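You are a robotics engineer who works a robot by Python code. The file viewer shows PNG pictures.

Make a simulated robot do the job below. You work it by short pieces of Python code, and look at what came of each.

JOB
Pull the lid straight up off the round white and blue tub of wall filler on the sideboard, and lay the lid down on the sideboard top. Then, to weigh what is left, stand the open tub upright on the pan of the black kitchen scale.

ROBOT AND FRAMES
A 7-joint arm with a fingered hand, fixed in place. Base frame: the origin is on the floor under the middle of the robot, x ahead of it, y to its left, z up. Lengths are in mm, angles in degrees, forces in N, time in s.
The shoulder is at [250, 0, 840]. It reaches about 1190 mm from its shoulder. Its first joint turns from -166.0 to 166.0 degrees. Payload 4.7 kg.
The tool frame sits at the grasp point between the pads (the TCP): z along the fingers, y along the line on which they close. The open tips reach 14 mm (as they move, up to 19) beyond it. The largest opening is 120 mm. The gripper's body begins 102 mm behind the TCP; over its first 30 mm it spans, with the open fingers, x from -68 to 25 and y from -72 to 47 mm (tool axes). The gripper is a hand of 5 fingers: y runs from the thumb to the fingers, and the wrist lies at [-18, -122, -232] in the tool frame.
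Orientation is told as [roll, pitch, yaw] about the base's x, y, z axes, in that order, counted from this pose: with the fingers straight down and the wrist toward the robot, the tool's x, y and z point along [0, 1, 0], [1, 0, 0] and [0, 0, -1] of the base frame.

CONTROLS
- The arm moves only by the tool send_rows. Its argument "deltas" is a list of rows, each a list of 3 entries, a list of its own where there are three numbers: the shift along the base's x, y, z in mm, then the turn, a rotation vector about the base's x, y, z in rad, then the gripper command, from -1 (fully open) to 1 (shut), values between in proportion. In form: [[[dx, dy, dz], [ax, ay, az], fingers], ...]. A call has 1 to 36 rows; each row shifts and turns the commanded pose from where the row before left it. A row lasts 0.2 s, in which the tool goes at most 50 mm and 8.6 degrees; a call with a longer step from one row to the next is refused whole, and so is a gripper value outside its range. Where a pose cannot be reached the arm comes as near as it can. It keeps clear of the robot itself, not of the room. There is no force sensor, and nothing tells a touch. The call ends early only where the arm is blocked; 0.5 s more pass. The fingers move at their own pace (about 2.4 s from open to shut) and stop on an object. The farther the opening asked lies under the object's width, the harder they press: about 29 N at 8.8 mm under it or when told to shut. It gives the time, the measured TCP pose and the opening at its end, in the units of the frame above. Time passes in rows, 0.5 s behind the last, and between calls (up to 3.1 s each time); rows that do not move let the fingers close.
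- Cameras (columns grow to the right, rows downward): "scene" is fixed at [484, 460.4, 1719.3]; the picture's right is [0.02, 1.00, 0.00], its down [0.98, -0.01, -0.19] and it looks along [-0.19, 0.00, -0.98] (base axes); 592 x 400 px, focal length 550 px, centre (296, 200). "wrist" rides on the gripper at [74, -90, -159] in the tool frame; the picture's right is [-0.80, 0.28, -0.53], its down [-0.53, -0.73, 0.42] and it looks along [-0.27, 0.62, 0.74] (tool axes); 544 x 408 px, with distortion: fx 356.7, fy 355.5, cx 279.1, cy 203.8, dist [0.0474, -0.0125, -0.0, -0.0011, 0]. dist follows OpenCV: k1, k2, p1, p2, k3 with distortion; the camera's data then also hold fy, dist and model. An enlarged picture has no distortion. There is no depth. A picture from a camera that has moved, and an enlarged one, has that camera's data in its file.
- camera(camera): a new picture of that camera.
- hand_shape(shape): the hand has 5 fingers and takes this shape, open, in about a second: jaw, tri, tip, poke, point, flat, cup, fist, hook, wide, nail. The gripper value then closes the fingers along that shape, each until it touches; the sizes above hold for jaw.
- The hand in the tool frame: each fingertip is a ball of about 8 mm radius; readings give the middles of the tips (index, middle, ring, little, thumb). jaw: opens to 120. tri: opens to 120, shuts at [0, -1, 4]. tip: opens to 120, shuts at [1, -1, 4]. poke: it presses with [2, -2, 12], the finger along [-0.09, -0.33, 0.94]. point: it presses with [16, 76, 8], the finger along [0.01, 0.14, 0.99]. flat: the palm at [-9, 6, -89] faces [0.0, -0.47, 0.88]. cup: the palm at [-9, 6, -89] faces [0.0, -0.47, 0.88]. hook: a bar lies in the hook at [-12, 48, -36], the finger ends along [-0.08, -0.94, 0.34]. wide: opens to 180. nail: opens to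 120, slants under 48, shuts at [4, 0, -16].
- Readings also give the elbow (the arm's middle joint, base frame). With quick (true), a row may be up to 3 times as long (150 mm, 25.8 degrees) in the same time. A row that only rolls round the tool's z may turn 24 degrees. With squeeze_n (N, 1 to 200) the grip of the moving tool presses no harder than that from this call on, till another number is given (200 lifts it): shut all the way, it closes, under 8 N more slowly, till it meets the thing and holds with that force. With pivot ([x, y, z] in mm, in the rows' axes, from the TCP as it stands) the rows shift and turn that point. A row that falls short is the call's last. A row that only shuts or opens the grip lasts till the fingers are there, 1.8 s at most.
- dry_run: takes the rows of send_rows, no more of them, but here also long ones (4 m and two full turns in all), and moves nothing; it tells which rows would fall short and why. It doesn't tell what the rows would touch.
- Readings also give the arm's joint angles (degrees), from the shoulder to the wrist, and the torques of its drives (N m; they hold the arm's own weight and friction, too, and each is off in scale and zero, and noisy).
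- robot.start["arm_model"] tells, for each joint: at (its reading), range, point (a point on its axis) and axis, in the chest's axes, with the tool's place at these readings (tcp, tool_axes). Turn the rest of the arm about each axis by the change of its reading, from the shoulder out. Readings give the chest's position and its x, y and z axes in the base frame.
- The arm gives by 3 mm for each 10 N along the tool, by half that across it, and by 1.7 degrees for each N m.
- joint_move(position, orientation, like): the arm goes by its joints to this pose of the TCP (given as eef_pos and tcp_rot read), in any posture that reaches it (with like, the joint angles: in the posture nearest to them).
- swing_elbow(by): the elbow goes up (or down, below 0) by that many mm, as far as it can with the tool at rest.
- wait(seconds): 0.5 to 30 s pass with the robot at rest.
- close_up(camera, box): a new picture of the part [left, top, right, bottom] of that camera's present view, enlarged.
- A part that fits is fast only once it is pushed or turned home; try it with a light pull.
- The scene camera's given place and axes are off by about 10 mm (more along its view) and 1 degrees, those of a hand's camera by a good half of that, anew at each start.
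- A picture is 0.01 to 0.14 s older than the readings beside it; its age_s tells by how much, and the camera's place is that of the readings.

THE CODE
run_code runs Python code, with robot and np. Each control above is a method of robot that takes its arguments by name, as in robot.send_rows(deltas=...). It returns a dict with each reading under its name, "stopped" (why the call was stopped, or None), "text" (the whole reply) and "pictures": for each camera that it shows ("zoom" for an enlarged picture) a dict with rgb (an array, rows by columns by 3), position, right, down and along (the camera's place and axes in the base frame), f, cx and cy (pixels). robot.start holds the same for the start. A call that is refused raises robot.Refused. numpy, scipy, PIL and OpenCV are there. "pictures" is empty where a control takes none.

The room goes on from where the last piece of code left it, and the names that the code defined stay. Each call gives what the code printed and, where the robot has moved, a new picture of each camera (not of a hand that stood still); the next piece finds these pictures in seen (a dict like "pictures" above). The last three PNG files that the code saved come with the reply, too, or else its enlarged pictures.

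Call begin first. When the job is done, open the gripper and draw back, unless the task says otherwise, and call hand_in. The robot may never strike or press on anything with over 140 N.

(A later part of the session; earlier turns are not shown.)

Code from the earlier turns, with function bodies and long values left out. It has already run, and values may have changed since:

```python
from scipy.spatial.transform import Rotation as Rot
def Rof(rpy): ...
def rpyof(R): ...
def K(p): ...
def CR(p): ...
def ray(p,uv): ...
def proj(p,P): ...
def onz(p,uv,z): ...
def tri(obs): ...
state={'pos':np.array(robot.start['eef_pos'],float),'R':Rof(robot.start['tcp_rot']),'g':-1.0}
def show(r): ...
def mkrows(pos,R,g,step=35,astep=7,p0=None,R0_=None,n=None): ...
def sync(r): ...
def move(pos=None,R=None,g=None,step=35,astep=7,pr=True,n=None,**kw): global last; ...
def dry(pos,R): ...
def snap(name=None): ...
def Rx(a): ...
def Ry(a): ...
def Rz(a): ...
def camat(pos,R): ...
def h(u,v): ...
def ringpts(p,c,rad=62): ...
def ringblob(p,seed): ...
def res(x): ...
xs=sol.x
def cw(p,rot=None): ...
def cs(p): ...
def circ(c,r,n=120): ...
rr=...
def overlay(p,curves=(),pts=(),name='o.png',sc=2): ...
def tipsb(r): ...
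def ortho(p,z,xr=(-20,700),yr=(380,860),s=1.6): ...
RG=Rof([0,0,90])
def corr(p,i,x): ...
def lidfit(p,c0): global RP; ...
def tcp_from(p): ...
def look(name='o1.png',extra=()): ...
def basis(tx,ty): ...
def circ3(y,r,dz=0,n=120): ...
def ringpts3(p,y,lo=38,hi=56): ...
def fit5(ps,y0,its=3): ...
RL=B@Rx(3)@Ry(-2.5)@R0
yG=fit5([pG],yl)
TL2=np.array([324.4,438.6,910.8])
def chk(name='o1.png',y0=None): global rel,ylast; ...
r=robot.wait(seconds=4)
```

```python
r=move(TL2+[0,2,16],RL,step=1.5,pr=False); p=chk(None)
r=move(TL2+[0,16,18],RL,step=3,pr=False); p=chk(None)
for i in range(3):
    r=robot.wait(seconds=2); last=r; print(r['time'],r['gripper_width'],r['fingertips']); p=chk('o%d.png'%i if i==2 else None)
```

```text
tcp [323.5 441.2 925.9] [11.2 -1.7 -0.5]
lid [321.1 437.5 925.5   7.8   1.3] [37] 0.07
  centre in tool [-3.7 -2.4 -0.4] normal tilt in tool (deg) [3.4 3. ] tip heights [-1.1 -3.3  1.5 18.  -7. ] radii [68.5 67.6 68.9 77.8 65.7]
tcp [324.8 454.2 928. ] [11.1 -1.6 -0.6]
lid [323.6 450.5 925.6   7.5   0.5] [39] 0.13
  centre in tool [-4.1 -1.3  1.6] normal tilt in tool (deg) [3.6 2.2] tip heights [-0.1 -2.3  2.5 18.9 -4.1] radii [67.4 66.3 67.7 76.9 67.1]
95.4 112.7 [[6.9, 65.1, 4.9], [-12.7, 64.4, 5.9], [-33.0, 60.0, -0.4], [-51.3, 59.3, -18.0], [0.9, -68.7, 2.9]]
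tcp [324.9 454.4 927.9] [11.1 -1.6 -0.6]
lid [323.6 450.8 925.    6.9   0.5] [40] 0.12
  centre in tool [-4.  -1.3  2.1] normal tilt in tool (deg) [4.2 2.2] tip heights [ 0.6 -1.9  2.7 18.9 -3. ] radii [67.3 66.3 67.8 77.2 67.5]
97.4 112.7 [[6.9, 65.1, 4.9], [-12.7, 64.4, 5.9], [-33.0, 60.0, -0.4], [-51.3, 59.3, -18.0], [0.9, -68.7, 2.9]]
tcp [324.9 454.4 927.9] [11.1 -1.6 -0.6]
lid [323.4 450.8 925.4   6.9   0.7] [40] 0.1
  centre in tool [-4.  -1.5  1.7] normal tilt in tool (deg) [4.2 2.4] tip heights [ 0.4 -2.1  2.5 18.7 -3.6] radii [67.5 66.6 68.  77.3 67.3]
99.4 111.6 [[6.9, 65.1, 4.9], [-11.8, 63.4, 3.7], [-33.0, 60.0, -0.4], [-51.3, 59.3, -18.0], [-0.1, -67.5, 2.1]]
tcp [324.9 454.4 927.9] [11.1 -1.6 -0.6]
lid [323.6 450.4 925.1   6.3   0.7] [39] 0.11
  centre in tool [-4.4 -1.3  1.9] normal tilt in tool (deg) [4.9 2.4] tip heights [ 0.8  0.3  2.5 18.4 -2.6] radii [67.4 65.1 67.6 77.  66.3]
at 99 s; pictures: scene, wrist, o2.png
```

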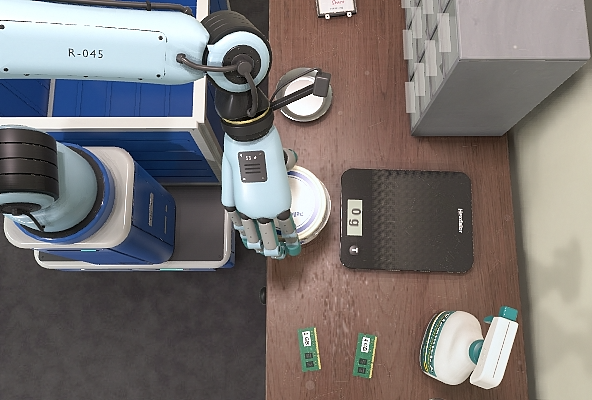

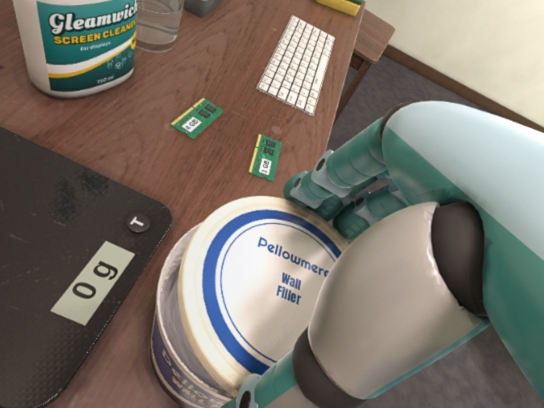

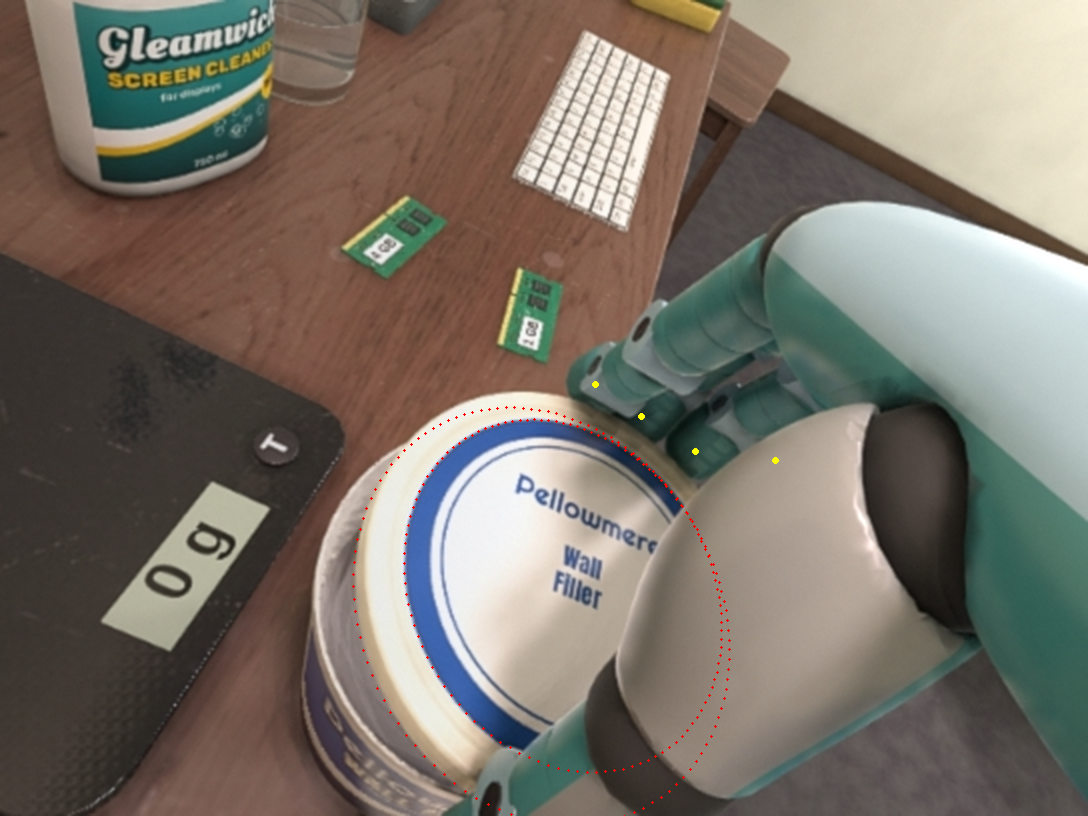

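```python
def chkz(name='o1.png',y0=None):
    global ylast,rel
    z=robot.close_up(camera='wrist', box=[150,160,400,408])['pictures']['zoom']
    t,R=tcp_from(z); p=corr(z,R,xs); p['t']=t;p['R']=R;p['tips']=t+np.array(last['fingertips'])@R.T
    if y0 is None:
        Bn=p['R']@rel[1]; n=Bn[:,2]
        y0=np.r_[p['t']+p['R']@rel[0],np.degrees(np.arcsin(-n[1])),np.degrees(np.arctan2(n[0],n[2]))]
    y=fit5([p],y0); Bq=basis(*y[3:]); rel=(p['R'].T@(y[:3]-p['t']),p['R'].T@Bq)
    print('  Z centre in tool',rel[0],'tilt',np.degrees(rel[1][:2,2]),'tip heights',((p['tips']-y[:3])@Bq)[:,2],'radii',np.linalg.norm(((p['tips']-y[:3])@Bq)[:,:2],axis=1))
    if name: overlay(p,[circ3(y,rr),circ3(y,58,-9)],p['tips'],name=name)
    ylast=y; return p
p=chkz('o1.png')
Zs=cs(robot.close_up(camera='scene', box=[235,160,355,270])['pictures']['zoom'])
overlay(Zs,[circ3(ylast,rr),circ3(ylast,58,-9)],p['tips'],name='o2.png')
y=fit5([p,Zs],ylast)
```

```text
lid [323.1 450.5 926.1   6.1   1. ] [40] 0.1
  Z centre in tool [-4.2 -1.8  1. ] tilt [5.  2.7] tip heights [ 0.2 -0.3  1.8 17.7 -3.8] radii [67.9 65.7 68.2 77.5 65.7]
lid [323.3 450.8 926.3   5.4   1.6] [39, 29] 0.34
at 99 s; pictures: o1.png, o2.png
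```

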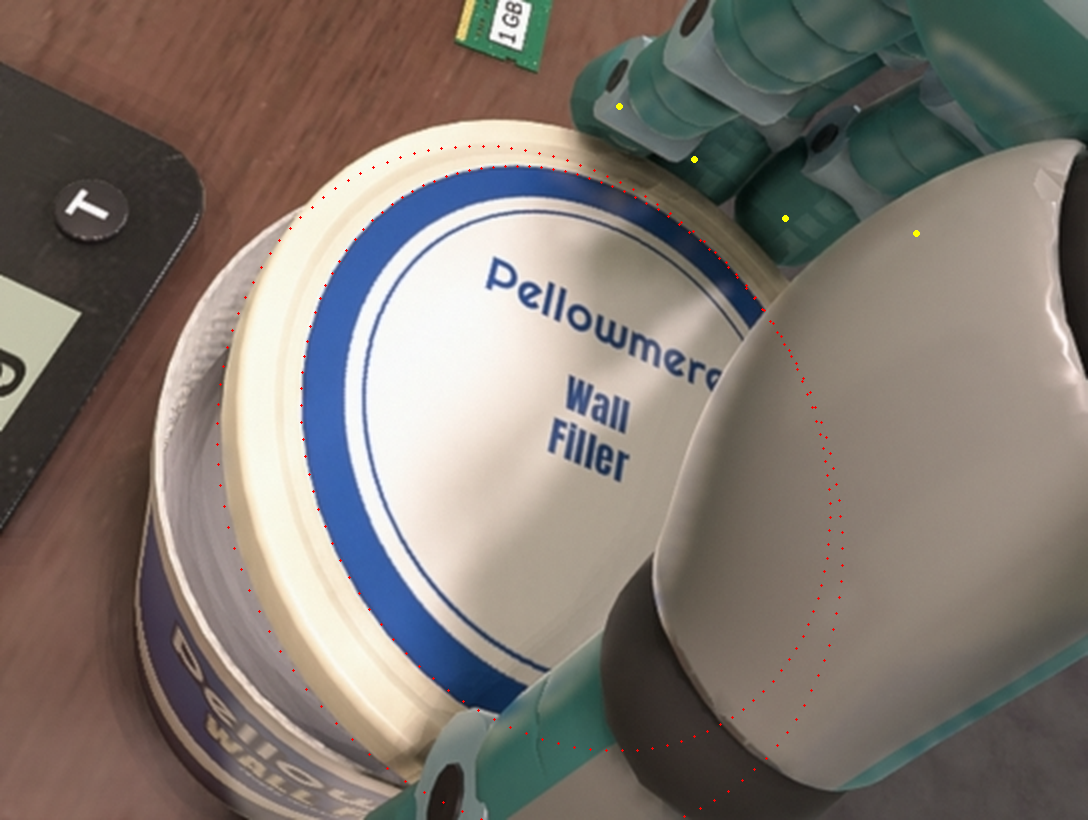

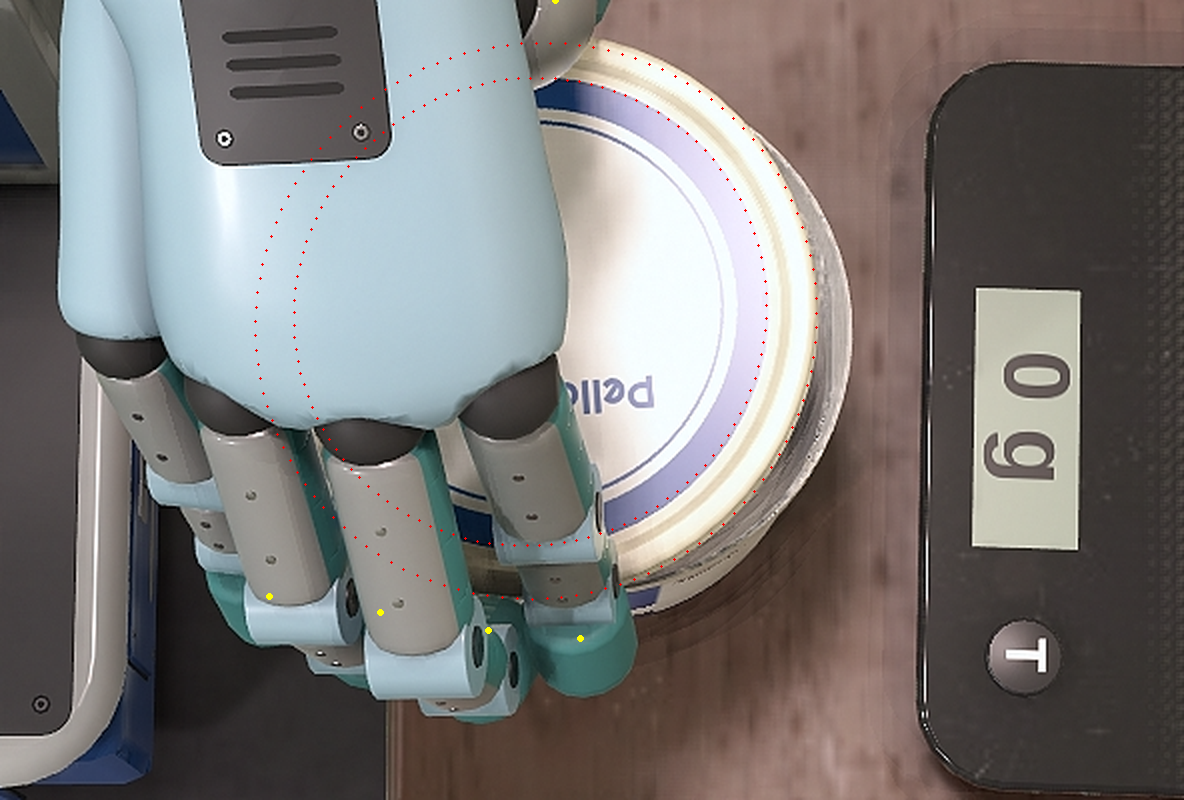

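```python
r=move(TL2+[0,2,14],RL,step=4,pr=False)
r=move(TL2+[0,1.5,1.5],RL,step=2.5); p=chkz(None)
r=move(g=-0.42,n=3,squeeze_n=4); p=chkz('o1.png')
```

```text
t 102.2 pos [325.0, 441.6, 913.0] rot [11.6, -1.9, -0.6] w 116.0 stop None
  q [-98.4, -31.7, 45.6, 100.7, -43.9, 68.3, 120.8] tau [-1.68, -5.1, -15.24, -11.47, -0.8, 0.2, -0.17] elbow [253.7, -29.0, 1273.6]
  tips [[7.2, 65.2, 4.6], [-12.5, 63.9, 4.9], [-33.0, 60.0, -0.4], [-51.3, 59.3, -18.0], [-0.1, -67.5, 2.1]]
lid [322.5 435.3 912.5   8.8   0.7] [39] 0.12
  Z centre in tool [-3.9 -1.9  1.2] tilt [2.6 2.6] tip heights [ 0.1 -1.1  3.1 19.8 -3.7] radii [68.1 66.5 68.4 77.3 65.6]
t 103.8 pos [324.8, 441.3, 911.1] rot [11.3, -1.7, -0.6] w 128.2 stop None
  q [-98.3, -31.7, 45.7, 100.7, -43.8, 68.0, 120.7] tau [-1.16, -6.9, -18.01, -13.35, -1.51, 0.31, -0.12] elbow [256.5, -27.9, 1273.0]
  tips [[7.2, 72.0, 1.9], [-12.7, 72.2, 2.9], [-31.7, 73.3, -1.2], [-50.2, 65.2, -21.0], [0.7, -73.4, 0.2]]
lid [321.2 436.8 912.5   7.6  -0.4] [38] 0.09
  Z centre in tool [-3.3 -2.9 -1.9] tilt [3.6 1.4] tip heights [-1.4 -3.6 -0.7 17.7 -3.5] radii [75.7 75.7 81.3 83.  70.6]
at 104 s; pictures: scene, wrist, o1.png
```

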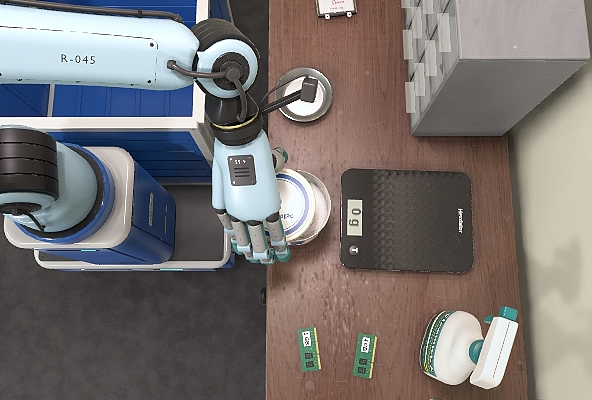

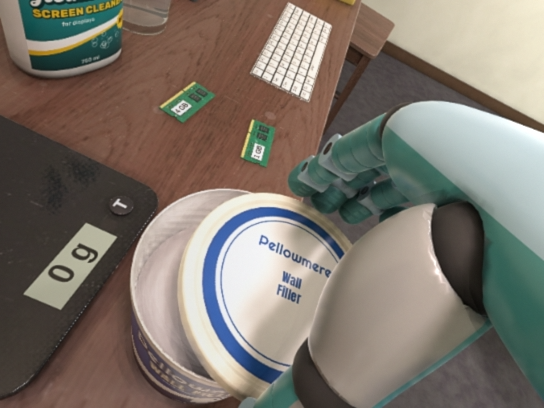

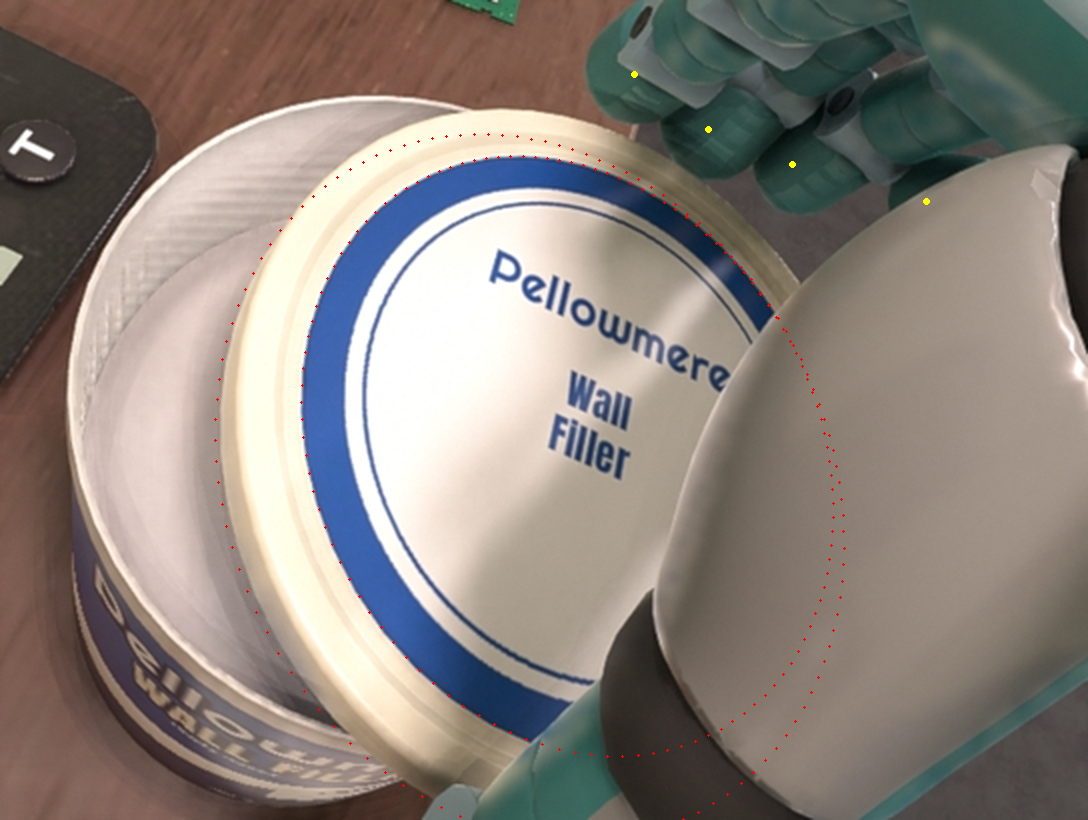

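```python
RL3=Ry(-1)@RL
TL3=np.array([322.4,439.8,907.0])
r=move(TL3,RL3,step=2,pr=False); p=chkz(None,ylast)
r=move(g=-0.34,n=2,squeeze_n=4,pr=False)
r=move(g=-0.21,n=6,squeeze_n=4); p=chkz('o1.png',ylast)
```

```text
lid [321.8 437.3 912.3   7.4  -0.1] [39] 0.08
  Z centre in tool [-1.3 -1.7 -7.4] tilt [3.8 2.5] tip heights [ -5.5  -7.8  -5.   13.9 -10.5] radii [74.5 75.  81.  81.6 71.4]
t 107.7 pos [324.3, 440.2, 905.6] rot [11.4, -3.0, -0.7] w 112.0 stop None
  q [-99.2, -31.6, 46.2, 101.0, -45.1, 68.6, 122.3] tau [-3.27, -5.57, -15.6, -11.51, -0.15, -0.24, -0.25] elbow [255.8, -25.1, 1272.2]
  tips [[8.0, 68.4, 4.0], [-12.6, 63.6, 5.6], [-32.1, 60.7, -0.5], [-50.4, 56.3, -17.3], [-0.4, -67.1, 3.2]]
lid [320.6 437.2 914.6   8.1   0.7] [39] 0.07
  Z centre in tool [-2.  -2.7 -7.2] tilt [3.1 3.7] tip heights [ -6.   -9.   -4.2  11.3 -14.4] radii [72.4 67.7 70.4 76.2 63.6]
at 108 s; pictures: scene, wrist, o1.png
```

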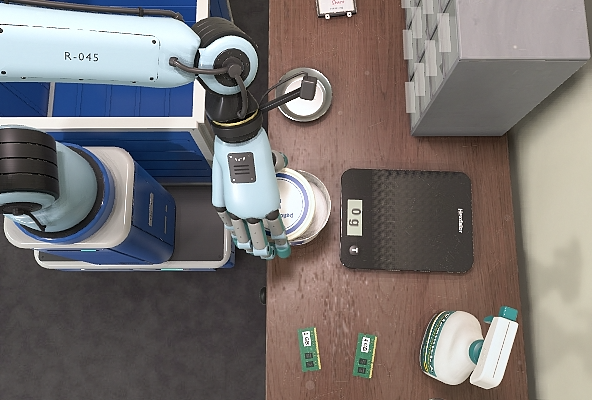

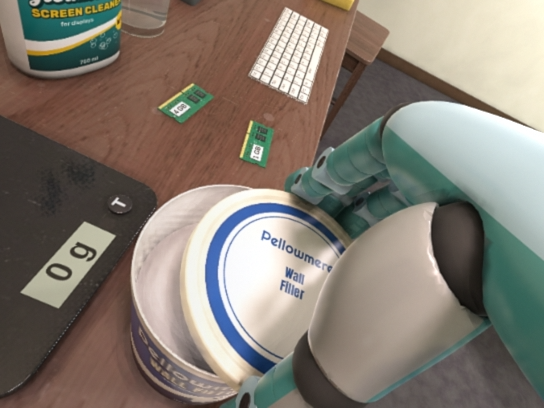

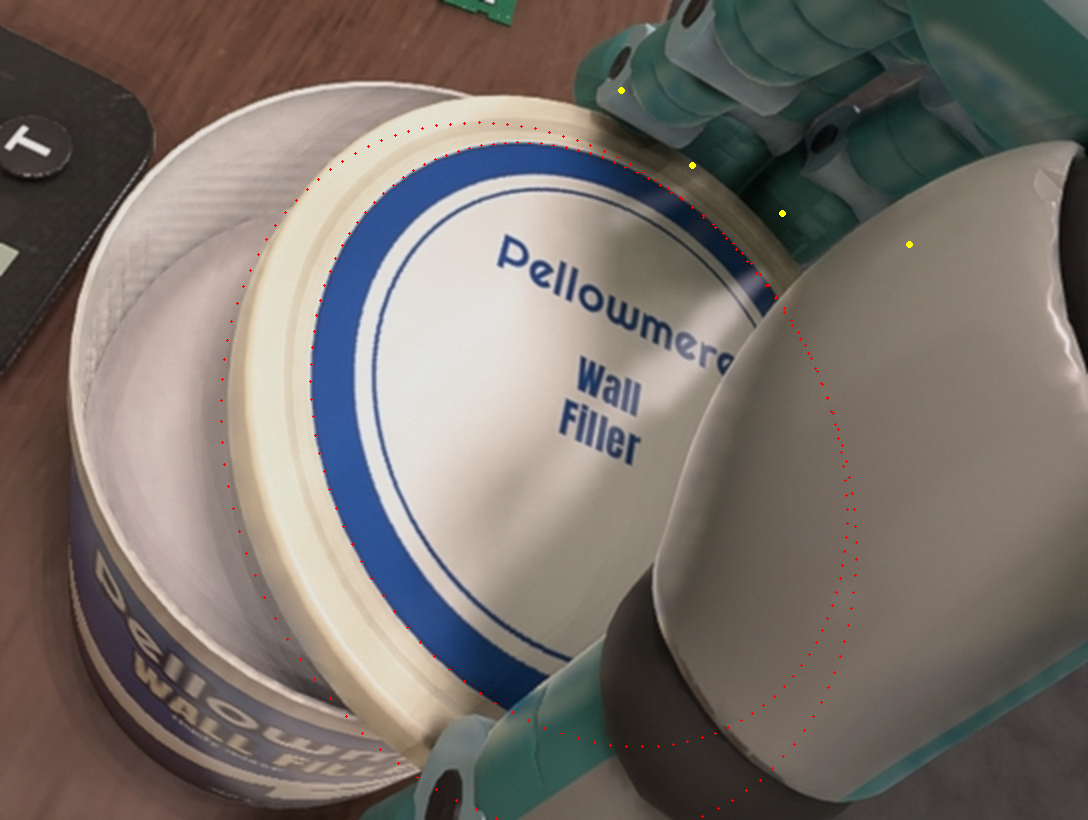

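```python
r=move(TL3+[0,0,10],RL3,step=2,pr=False); p=chkz('o1.png',ylast+[0,0,8,0,0])
r=move(TL3+[0,12,24],RL3,step=4,pr=False); p=chkz(None)
r=robot.wait(seconds=2); last=r; show(r); p=chkz('o2.png')
```

```text
lid [320.2 435.9 917.6   8.2   3.8] [39] 0.07
  Z centre in tool [-3.5 -3.1 -3.2] tilt [3.  6.3] tip heights [ -0.2  -1.9   2.8  18.  -13.9] radii [68.  67.9 69.9 74.8 64.9]
lid [319.1 447.1 932.7   9.6   4. ] [39] 0.07
  Z centre in tool [-3.6 -2.5 -3.4] tilt [1.6 6.4] tip heights [  0.2  -1.8   3.4  19.1 -14. ] radii [69.3 67.3 69.3 74.  63. ]
t 112.5 pos [323.0, 453.0, 928.2] rot [11.3, -2.6, -0.7] w 111.5 stop None
  q [-98.9, -30.0, 44.5, 98.4, -44.0, 70.1, 119.9] tau [-1.17, -7.57, -18.0, -13.44, -1.56, 0.24, -0.13] elbow [252.9, -20.7, 1277.9]
  tips [[7.1, 65.5, 4.4], [-12.6, 63.6, 5.6], [-32.1, 60.7, -0.5], [-50.4, 56.3, -17.3], [0.2, -66.6, 3.5]]
lid [319.9 447.1 931.6   9.3   3.8] [39] 0.09
  Z centre in tool [-3.7 -2.2 -3. ] tilt [1.7 6.3] tip heights [  0.4  -1.5   3.6  19.3 -13.4] radii [68.9 66.9 68.9 73.7 63.5]
at 113 s; pictures: scene, wrist, o1.png, o2.png
```

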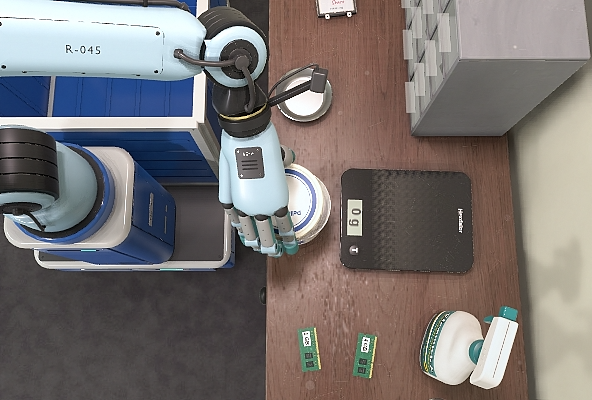

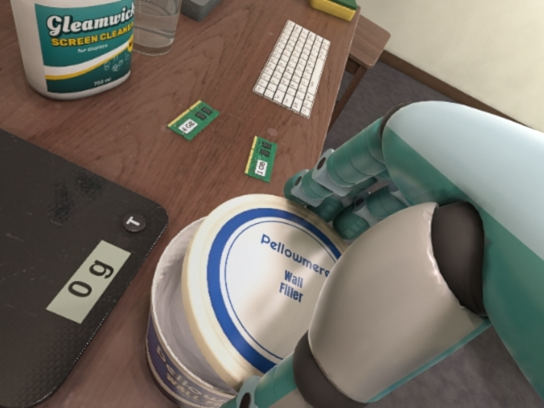

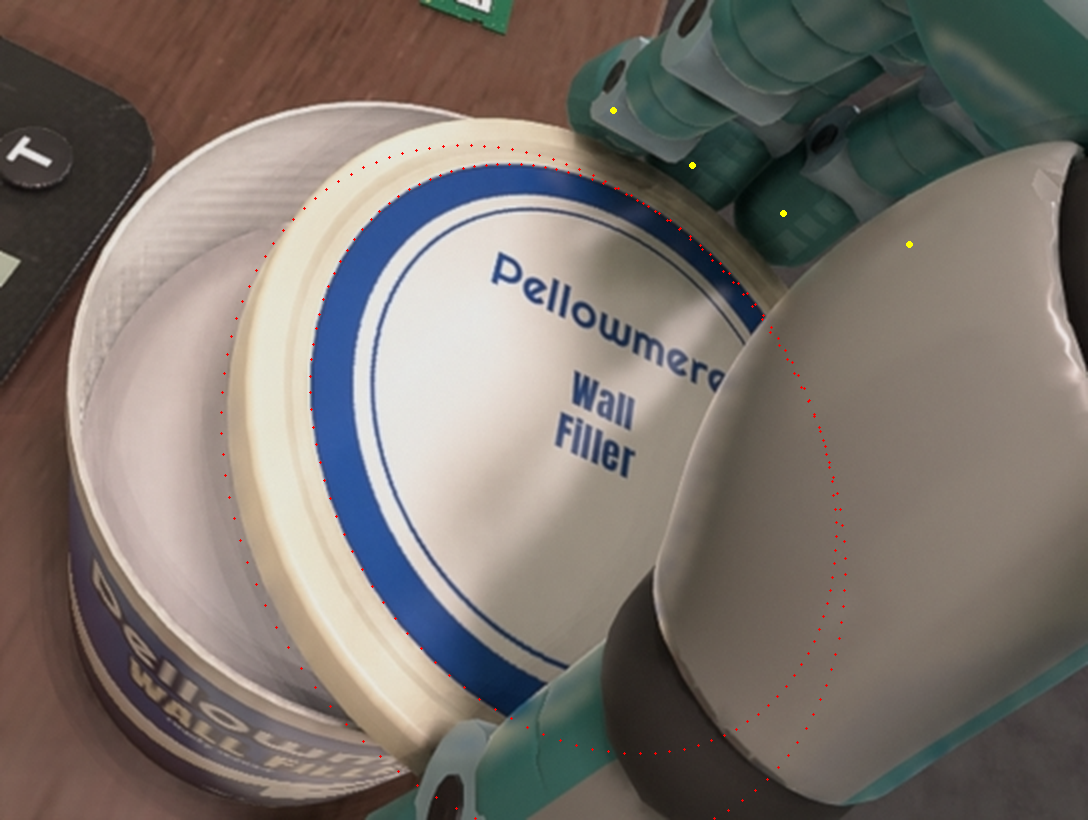

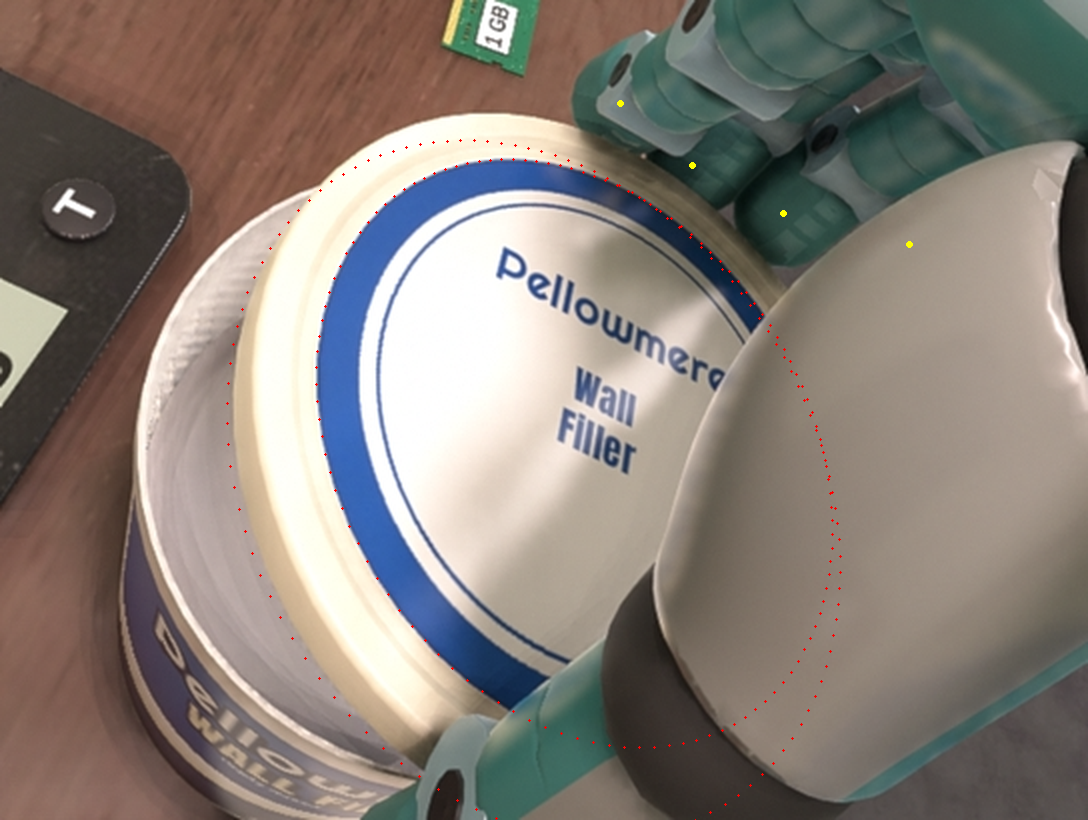

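```python
def smooth(pos,R,n,g=None):
    g=state['g'] if g is None else g
    d=np.array(pos,float)-state['pos']; rv=Rot.from_matrix(R@state['R'].T).as_rotvec()
    s=np.linspace(0,1,n+1); s=0.5-0.5*np.cos(np.pi*s); w=np.diff(s)
    rows=[[(d*k).tolist(),(rv*k).tolist(),float(g)] for k in w]
    state.update(pos=np.array(pos,float),R=R.copy(),g=g); return rows
def send(rows,pr=True,**kw):
    global last
    for i in range(0,len(rows),36):
        r=robot.send_rows(deltas=rows[i:i+36],**kw); last=r
        if r['stopped']: show(r); print(r['text']); sync(r); raise RuntimeError('stopped')
    if pr: show(r)
    return r
def level(Rw,ntool):
    n=Rw@ntool; ax=np.cross(n,[0,0,1.]); a=np.arcsin(np.linalg.norm(ax))
    return Rot.from_rotvec(ax/np.linalg.norm(ax)*a).as_matrix()@Rw
RD=Rx(-1.0)@level(RG,rel[1][:,2]); print(rpyof(RD))
off=RD@np.array([-3.7,-1.2,-2.0]); print(off)
rows=smooth([335,460,945],RL3,4)+smooth(np.array([452,474,945])-off,RD,19)+smooth(np.array([450,472,865])-off,RD,7)+smooth(np.array([441,470,835])-off,RD,5)
r=send(rows); p=chkz('o1.png')
```

```text
[ 1.7 -5.3 89.9]
[ 3.8 -1.4  1.8]
t 120.0 pos [437.3, 472.8, 831.0] rot [1.9, -5.1, 89.5] w 112.1 stop None
  q [-57.3, -28.2, 49.7, 103.8, 53.0, 28.3, -73.7] tau [-1.69, -9.36, -19.57, -13.4, 0.94, -0.51, -0.12] elbow [259.2, 10.8, 1266.9]
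  tips [[7.1, 65.5, 4.4], [-12.6, 63.6, 5.6], [-32.1, 60.7, -0.5], [-49.8, 57.8, -17.8], [0.2, -66.6, 3.5]]
lid [440.6 468.6 834.4  -1.5  -2.5] [38] 0.1
  Z centre in tool [-3.7 -2.8 -3. ] tilt [4.1 6.6] tip heights [  1.3  -1.6   2.7  18.3 -13.5] radii [69.5 67.5 69.5 75.3 62.8]
at 120 s; pictures: scene, wrist, o1.png
```

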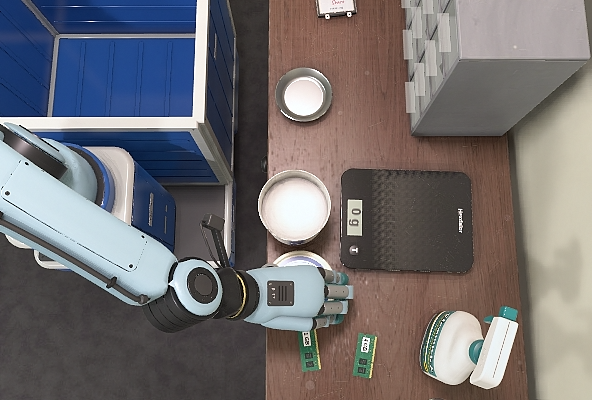

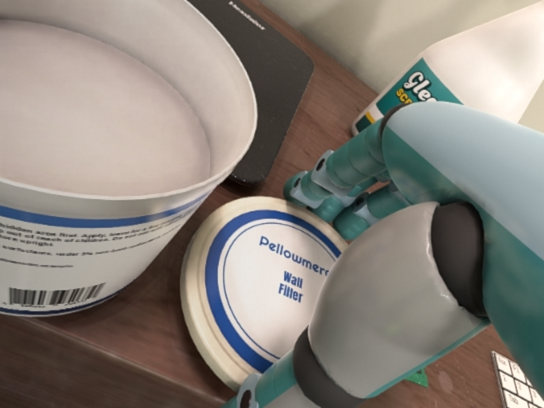

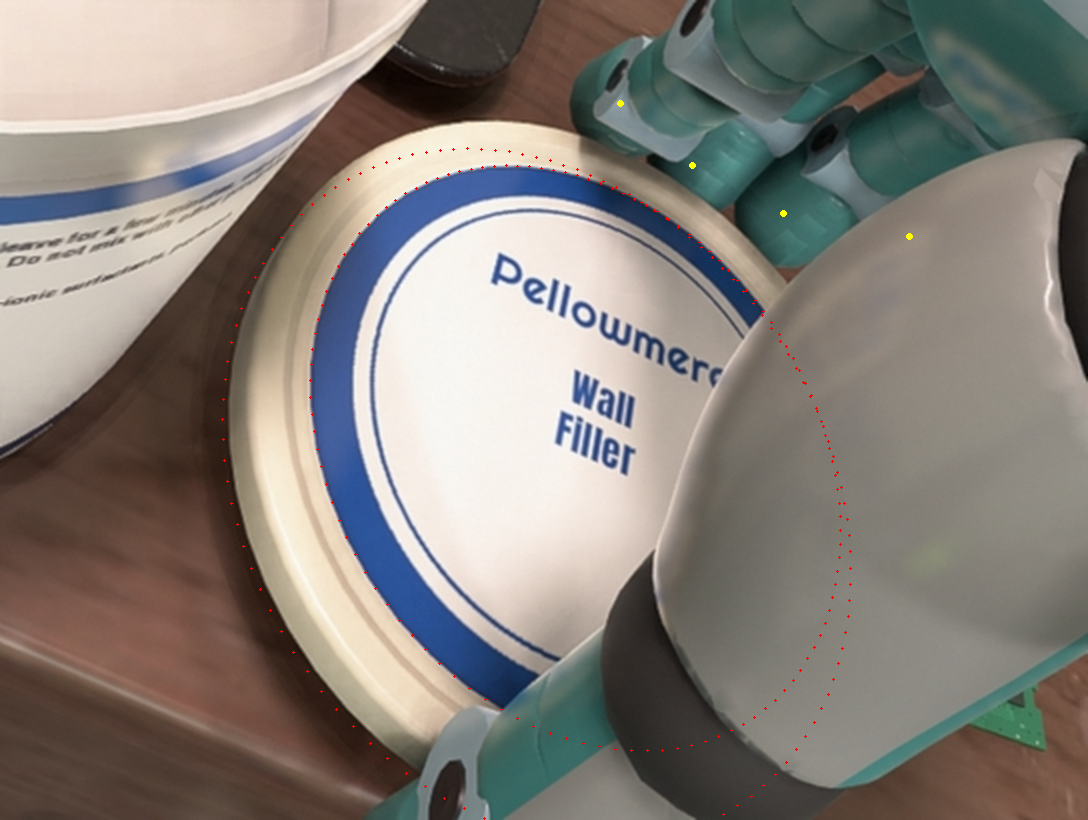

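```python
P0=state['pos'].copy()
r=send(smooth(P0+[0,0,-20],RD,6)); p=chkz(None)
r=move(P0+[0,0,-23.5],RD,step=1.2); p=chkz('o1.png')
```

```text
t 121.5 pos [437.0, 470.7, 811.3] rot [1.9, -5.1, 89.5] w 112.1 stop None
  q [-57.3, -28.8, 52.9, 103.1, 56.1, 27.2, -77.2] tau [-1.38, -8.86, -19.85, -13.57, 0.87, -0.43, -0.13] elbow [260.1, 19.1, 1259.9]
  tips [[7.1, 65.5, 4.4], [-12.6, 63.6, 5.6], [-32.1, 60.7, -0.5], [-49.8, 57.8, -17.8], [0.2, -66.6, 3.5]]
lid [439.3 468.1 815.4  -1.8  -2.6] [38] 0.1
  Z centre in tool [-3.7 -3.1 -3.5] tilt [4.2 6.8] tip heights [  1.1  -1.8   2.5  18.  -14.2] radii [69.8 67.9 69.8 75.6 62.4]
t 122.3 pos [437.5, 473.4, 809.2] rot [1.6, -5.2, 89.7] w 112.1 stop None
  q [-57.3, -28.9, 53.4, 103.0, 56.6, 27.1, -77.8] tau [-0.48, -8.5, -18.88, -12.55, 0.61, -0.41, -0.06] elbow [261.9, 19.9, 1258.3]
  tips [[7.1, 65.5, 4.4], [-12.6, 63.6, 5.6], [-32.1, 60.7, -0.5], [-49.8, 57.8, -17.8], [0.2, -66.6, 3.5]]
lid [440.6 470.3 811.   -1.4  -2.9] [39] 0.07
  Z centre in tool [-3.8 -2.6 -2.8] tilt [4.5 6.5] tip heights [  1.5  -1.5   2.7  18.1 -13.3] radii [69.4 67.3 69.3 75.2 63. ]
at 122 s; pictures: scene, wrist, o1.png
```

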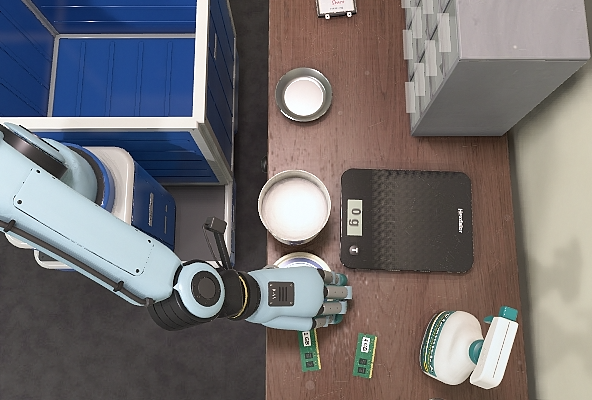

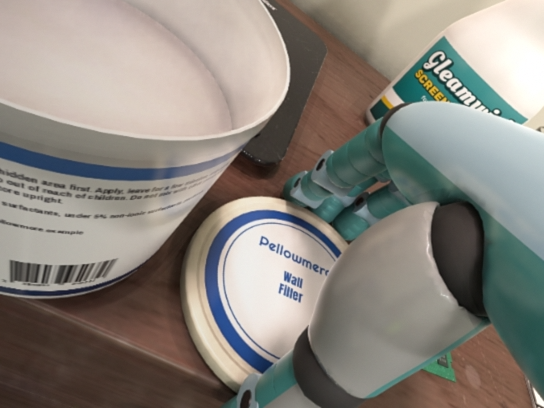

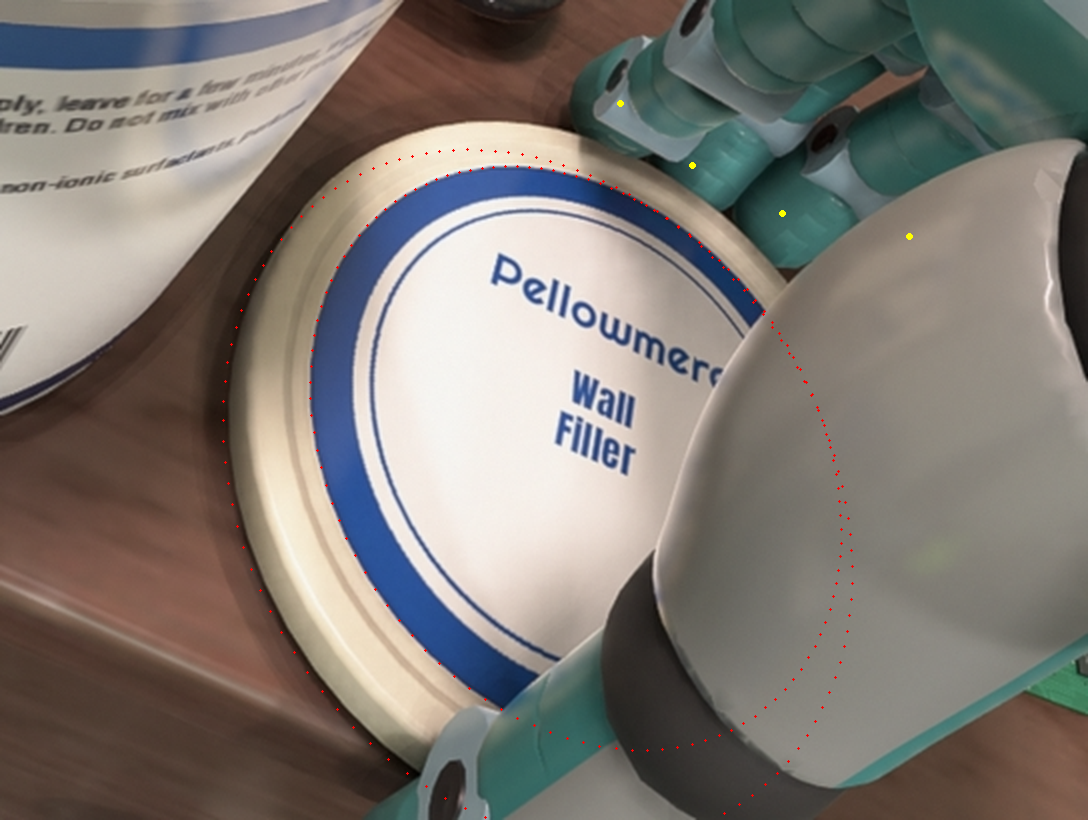

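```python
r=move(g=-0.48,n=4); p=chkz('o1.png')
r=move(state['pos']+[0,0,25],RD,step=6,pr=False)
r=move([450,460,900],RG,step=15,pr=False)
r=move([470,400,1000],RG,pr=True)
pH=look(None); ZS=cs(robot.close_up(camera='scene', box=[240,160,400,340])['pictures']['zoom'])
yL=fit5([pH,ZS],[441,470,809,0,0])
C1=np.array([322.5,462.5])
cur=[circ3(yL,rr),circ3(yL,58,-9),circ([*C1,907.5],55.5),circ([*C1,800.5],49)]
overlay(pH,cur,name='o2.png');overlay(ZS,cur,name='o3.png')
```

```text
t 124.4 pos [437.3, 472.3, 808.3] rot [1.7, -5.2, 89.7] w 132.7 stop None
  q [-57.3, -28.8, 53.4, 103.0, 56.6, 27.0, -77.8] tau [-1.16, -9.26, -20.02, -13.21, 0.85, -0.32, -0.09] elbow [261.9, 19.9, 1258.3]
  tips [[6.8, 74.9, 0.3], [-13.2, 74.6, 0.6], [-32.3, 75.9, -3.9], [-51.2, 73.3, -25.6], [0.7, -76.3, -0.5]]
lid [441.5 467.8 808.3   0.2  -0.1] [37] 0.08
  Z centre in tool [-4.9 -4.1  0. ] tilt [1.7 4.9] tip heights [ 6.8  5.9  9.9 30.8 -5.5] radii [79.5 78.9 84.  88.5 72.3]
t 128.9 pos [469.0, 401.2, 997.6] rot [-0.2, 0.0, 89.8] w 132.7 stop None
  q [-49.7, -28.5, 30.8, 102.0, 30.3, 49.8, -54.5] tau [-0.91, -6.82, -16.94, -14.83, 0.98, -0.86, -0.06] elbow [207.5, -49.5, 1295.8]
  tips [[6.8, 74.9, 0.3], [-13.2, 74.6, 0.6], [-32.3, 75.9, -3.9], [-51.2, 73.3, -25.6], [0.7, -76.3, -0.5]]
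tcp [469.7 401.6 998.3] [-0.2  0.1 89.7]
lid [443.1 469.8 806.6  -0.   -0.2] [60, 38] 0.12
at 129 s; pictures: scene, wrist, o1.png, o2.png, o3.png
```

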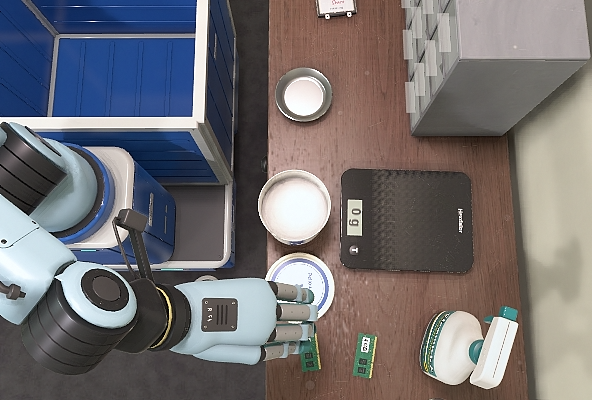

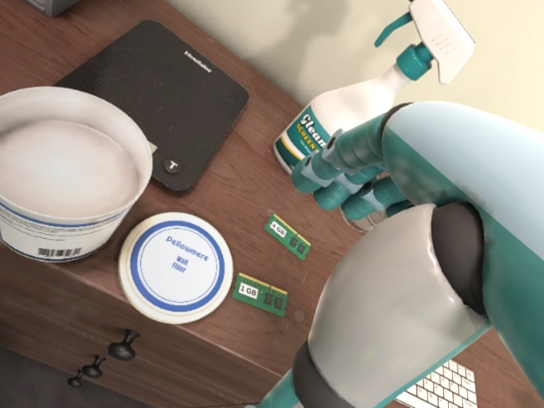

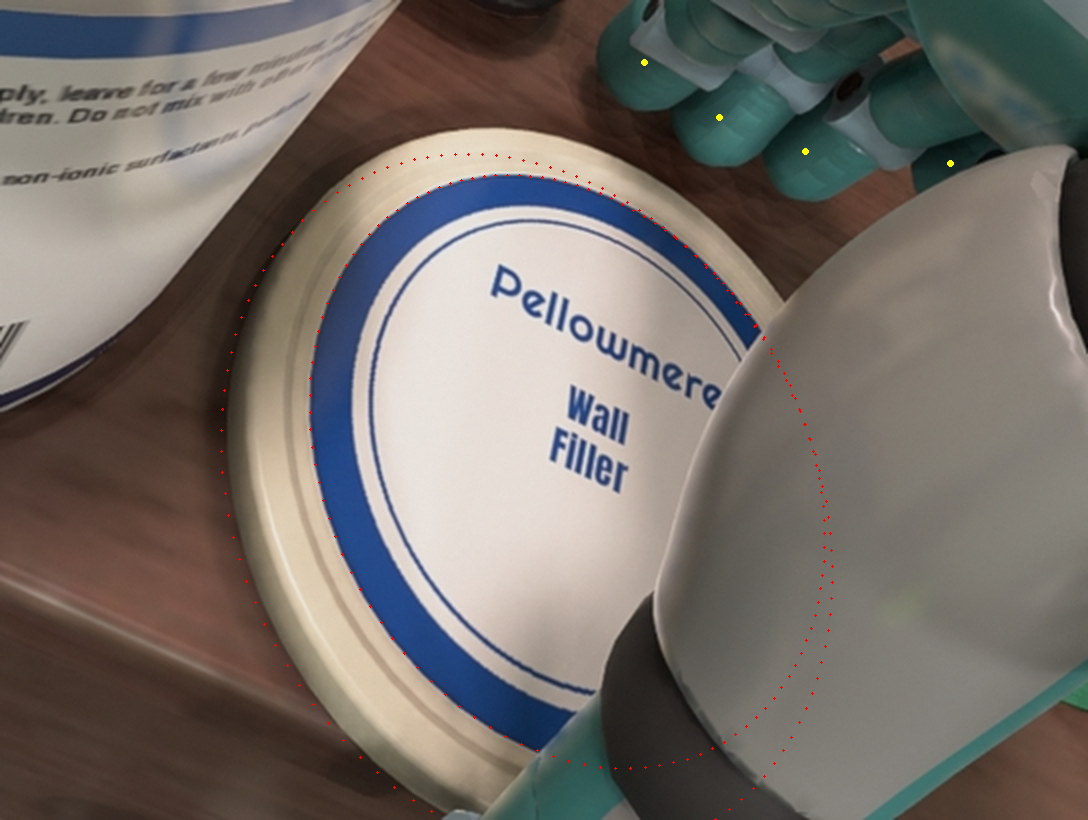

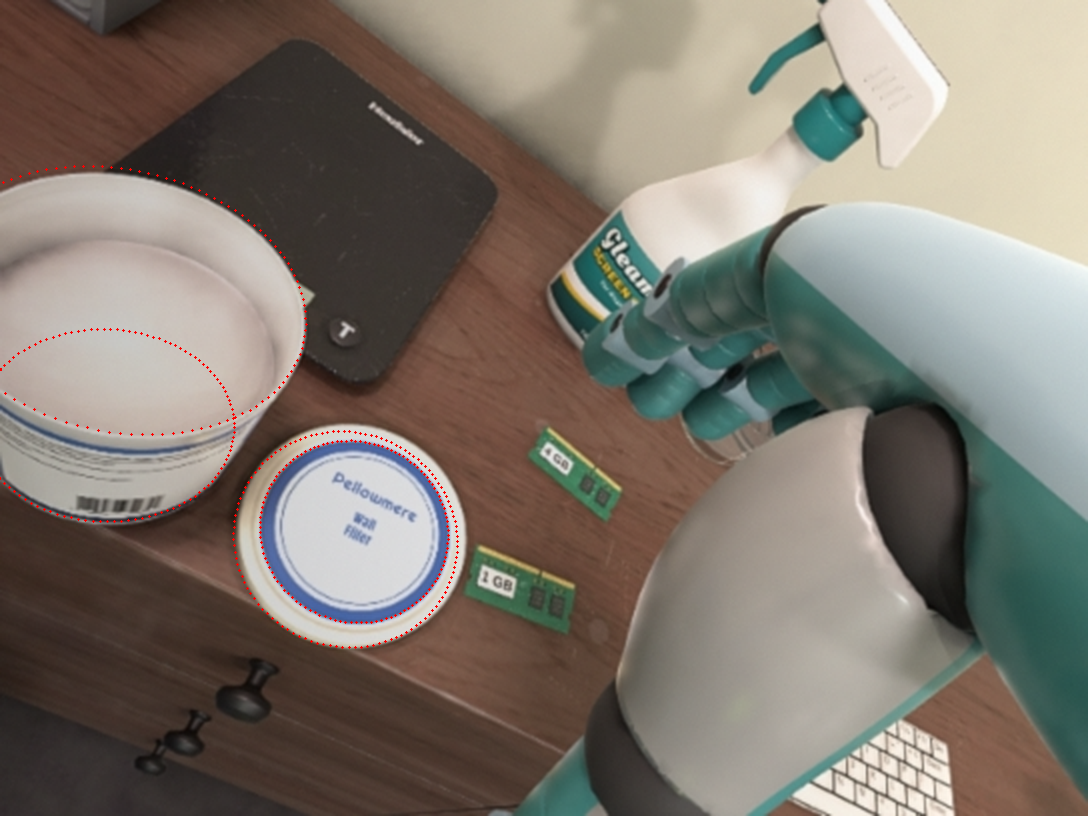

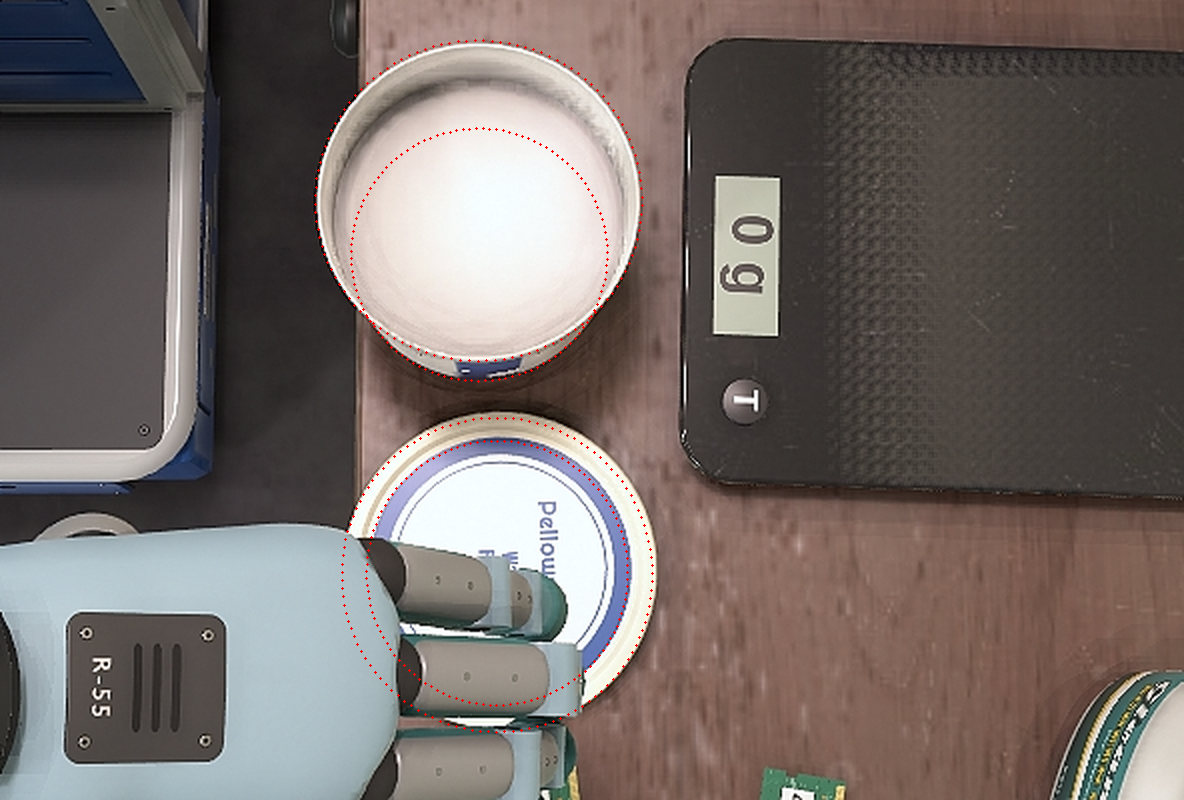

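```python
r=move(g=-0.6,n=2,pr=False)
RN=Rx(8)@RG
th=np.array(last['fingertips'][4]); print(th,(np.array(last['fingertips'])-th)@RN.T)
def Tn(y,z): return np.array([444,y,z])-RN@th
r=move(Tn(392,880),RN,pr=False)
r=move(Tn(394,809),RN,step=12); p=chkz(None,yL); print(p['tips'][4])
r=move(Tn(411,809),RN,step=2.5); p=chkz('o1.png',yL+[0,6,0,0,0]); print(p['tips'][4])
r=move(Tn(400,815),RN,step=5,pr=False)
r=move(Tn(398,900),RN,step=20,pr=False)
r=move([500,400,1000],RG)
def Rside(hd,thd):
    z=np.array([np.cos(np.radians(hd)),np.sin(np.radians(hd)),0]); y=np.array([z[1],-z[0],0]); up=np.array([0,0,1.])
    c_,s_=np.cos(np.radians(thd)),np.sin(np.radians(thd))
    zz=z*c_-up*s_; xx=up*c_+z*s_
    return np.array([xx,y,zz]).T
Q=np.array([0,0,-18.])
for hd in (135,150,165):
    R=Rside(hd,12); T=np.array([322.5,462,878])-R@Q
    print(hd,T,'wrist',T+R@np.array([-18,-122,-232]),np.linalg.det(R)); dry(T,R)
```

```text
[ -0.7 -81.1  -5.1] [[ -7.8 159.2  20.2]
 [ 12.1 160.8  19.8]
 [ 31.1 160.1  24.1]
 [ 49.4 153.2  45.5]
 [  0.    0.    0. ]]
t 132.8 pos [443.8, 475.7, 814.1] rot [0.0, -7.9, 89.9] w 144.0 stop None
  q [-56.7, -31.1, 55.6, 102.5, 61.6, 26.1, -83.8] tau [-0.6, -9.09, -20.32, -13.64, 0.85, -0.29, -0.09] elbow [259.2, 11.1, 1254.6]
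  tips [[6.2, 79.5, -2.4], [-12.8, 80.9, -2.3], [-31.8, 80.8, -6.7], [-50.1, 76.9, -28.8], [-0.2, -81.2, -3.8]]
lid [441.4 468.3 807.5   0.3   0. ] [39] 0.05
  Z centre in tool [ 1.2 -8.   5.6] tilt [-0.2  7.6] tip heights [19.5 19.7 24.1 45.5 -0.4] radii [85.9 88.2 92.5 94.6 73.8]
[442.8 394.6 806.7]
t 134.5 pos [443.6, 492.2, 814.6] rot [0.0, -7.9, 89.9] w 144.0 stop None
  q [-58.1, -28.9, 55.2, 100.8, 61.2, 25.1, -82.5] tau [-1.75, -9.18, -20.69, -13.75, 0.8, -0.34, -0.06] elbow [263.9, 24.5, 1255.4]
  tips [[6.2, 79.5, -2.4], [-12.8, 80.9, -2.3], [-31.8, 80.8, -6.7], [-50.1, 76.9, -28.8], [-0.2, -82.2, -5.3]]
lid [442.5 475.6 809.3   0.2   0.2] [36] 0.08
  Z centre in tool [  0.9 -16.8   3.9] tilt [-0.4  7.6] tip heights [19.  19.2 23.7 45.2  0.4] radii [ 94.7  96.9 100.7 102.   66.1]
[443.6 409.5 809.5]
t 138.4 pos [500.3, 399.5, 997.5] rot [0.1, -0.2, 90.0] w 144.5 stop None
  q [-45.9, -26.5, 31.6, 99.5, 32.5, 51.6, -59.2] tau [-0.7, -7.37, -17.49, -14.91, 1.13, -0.74, -0.09] elbow [219.0, -30.9, 1295.6]
  tips [[6.2, 79.5, -2.4], [-12.8, 80.9, -2.3], [-31.8, 80.8, -6.7], [-50.1, 76.9, -28.8], [-0.3, -81.1, -4.7]]
135 [310.1 474.4 874.3] wrist [386.9 225.1 904.9] 1.0
every row is in reach
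fingertips at the last pose, as now bent (base frame): [[368.0, 530.0, 880.0], [372.0, 528.0, 860.0], [377.0, 522.0, 843.0], [393.0, 501.0, 829.0], [257.0, 414.0, 874.0]]
150 [307.3 470.8 874.3] wrist [446.  249.8 904.9] 1.0000000000000002
every row is in reach
fingertips at the last pose, as now bent (base frame): [[349.0, 539.0, 880.0], [353.0, 538.0, 860.0], [360.0, 534.0, 842.0], [380.0, 518.0, 828.0], [271.0, 398.0, 873.0]]
165 [305.5 466.6 874.3] wrist [496.7 289.  904.9] 1.0
every row is in reach
fingertips at the last pose, as now bent (base frame): [[328.0, 543.0, 880.0], [332.0, 543.0, 860.0], [340.0, 541.0, 842.0], [363.0, 531.0, 828.0], [289.0, 387.0, 873.0]]
at 138 s; pictures: scene, wrist, o1.png
```

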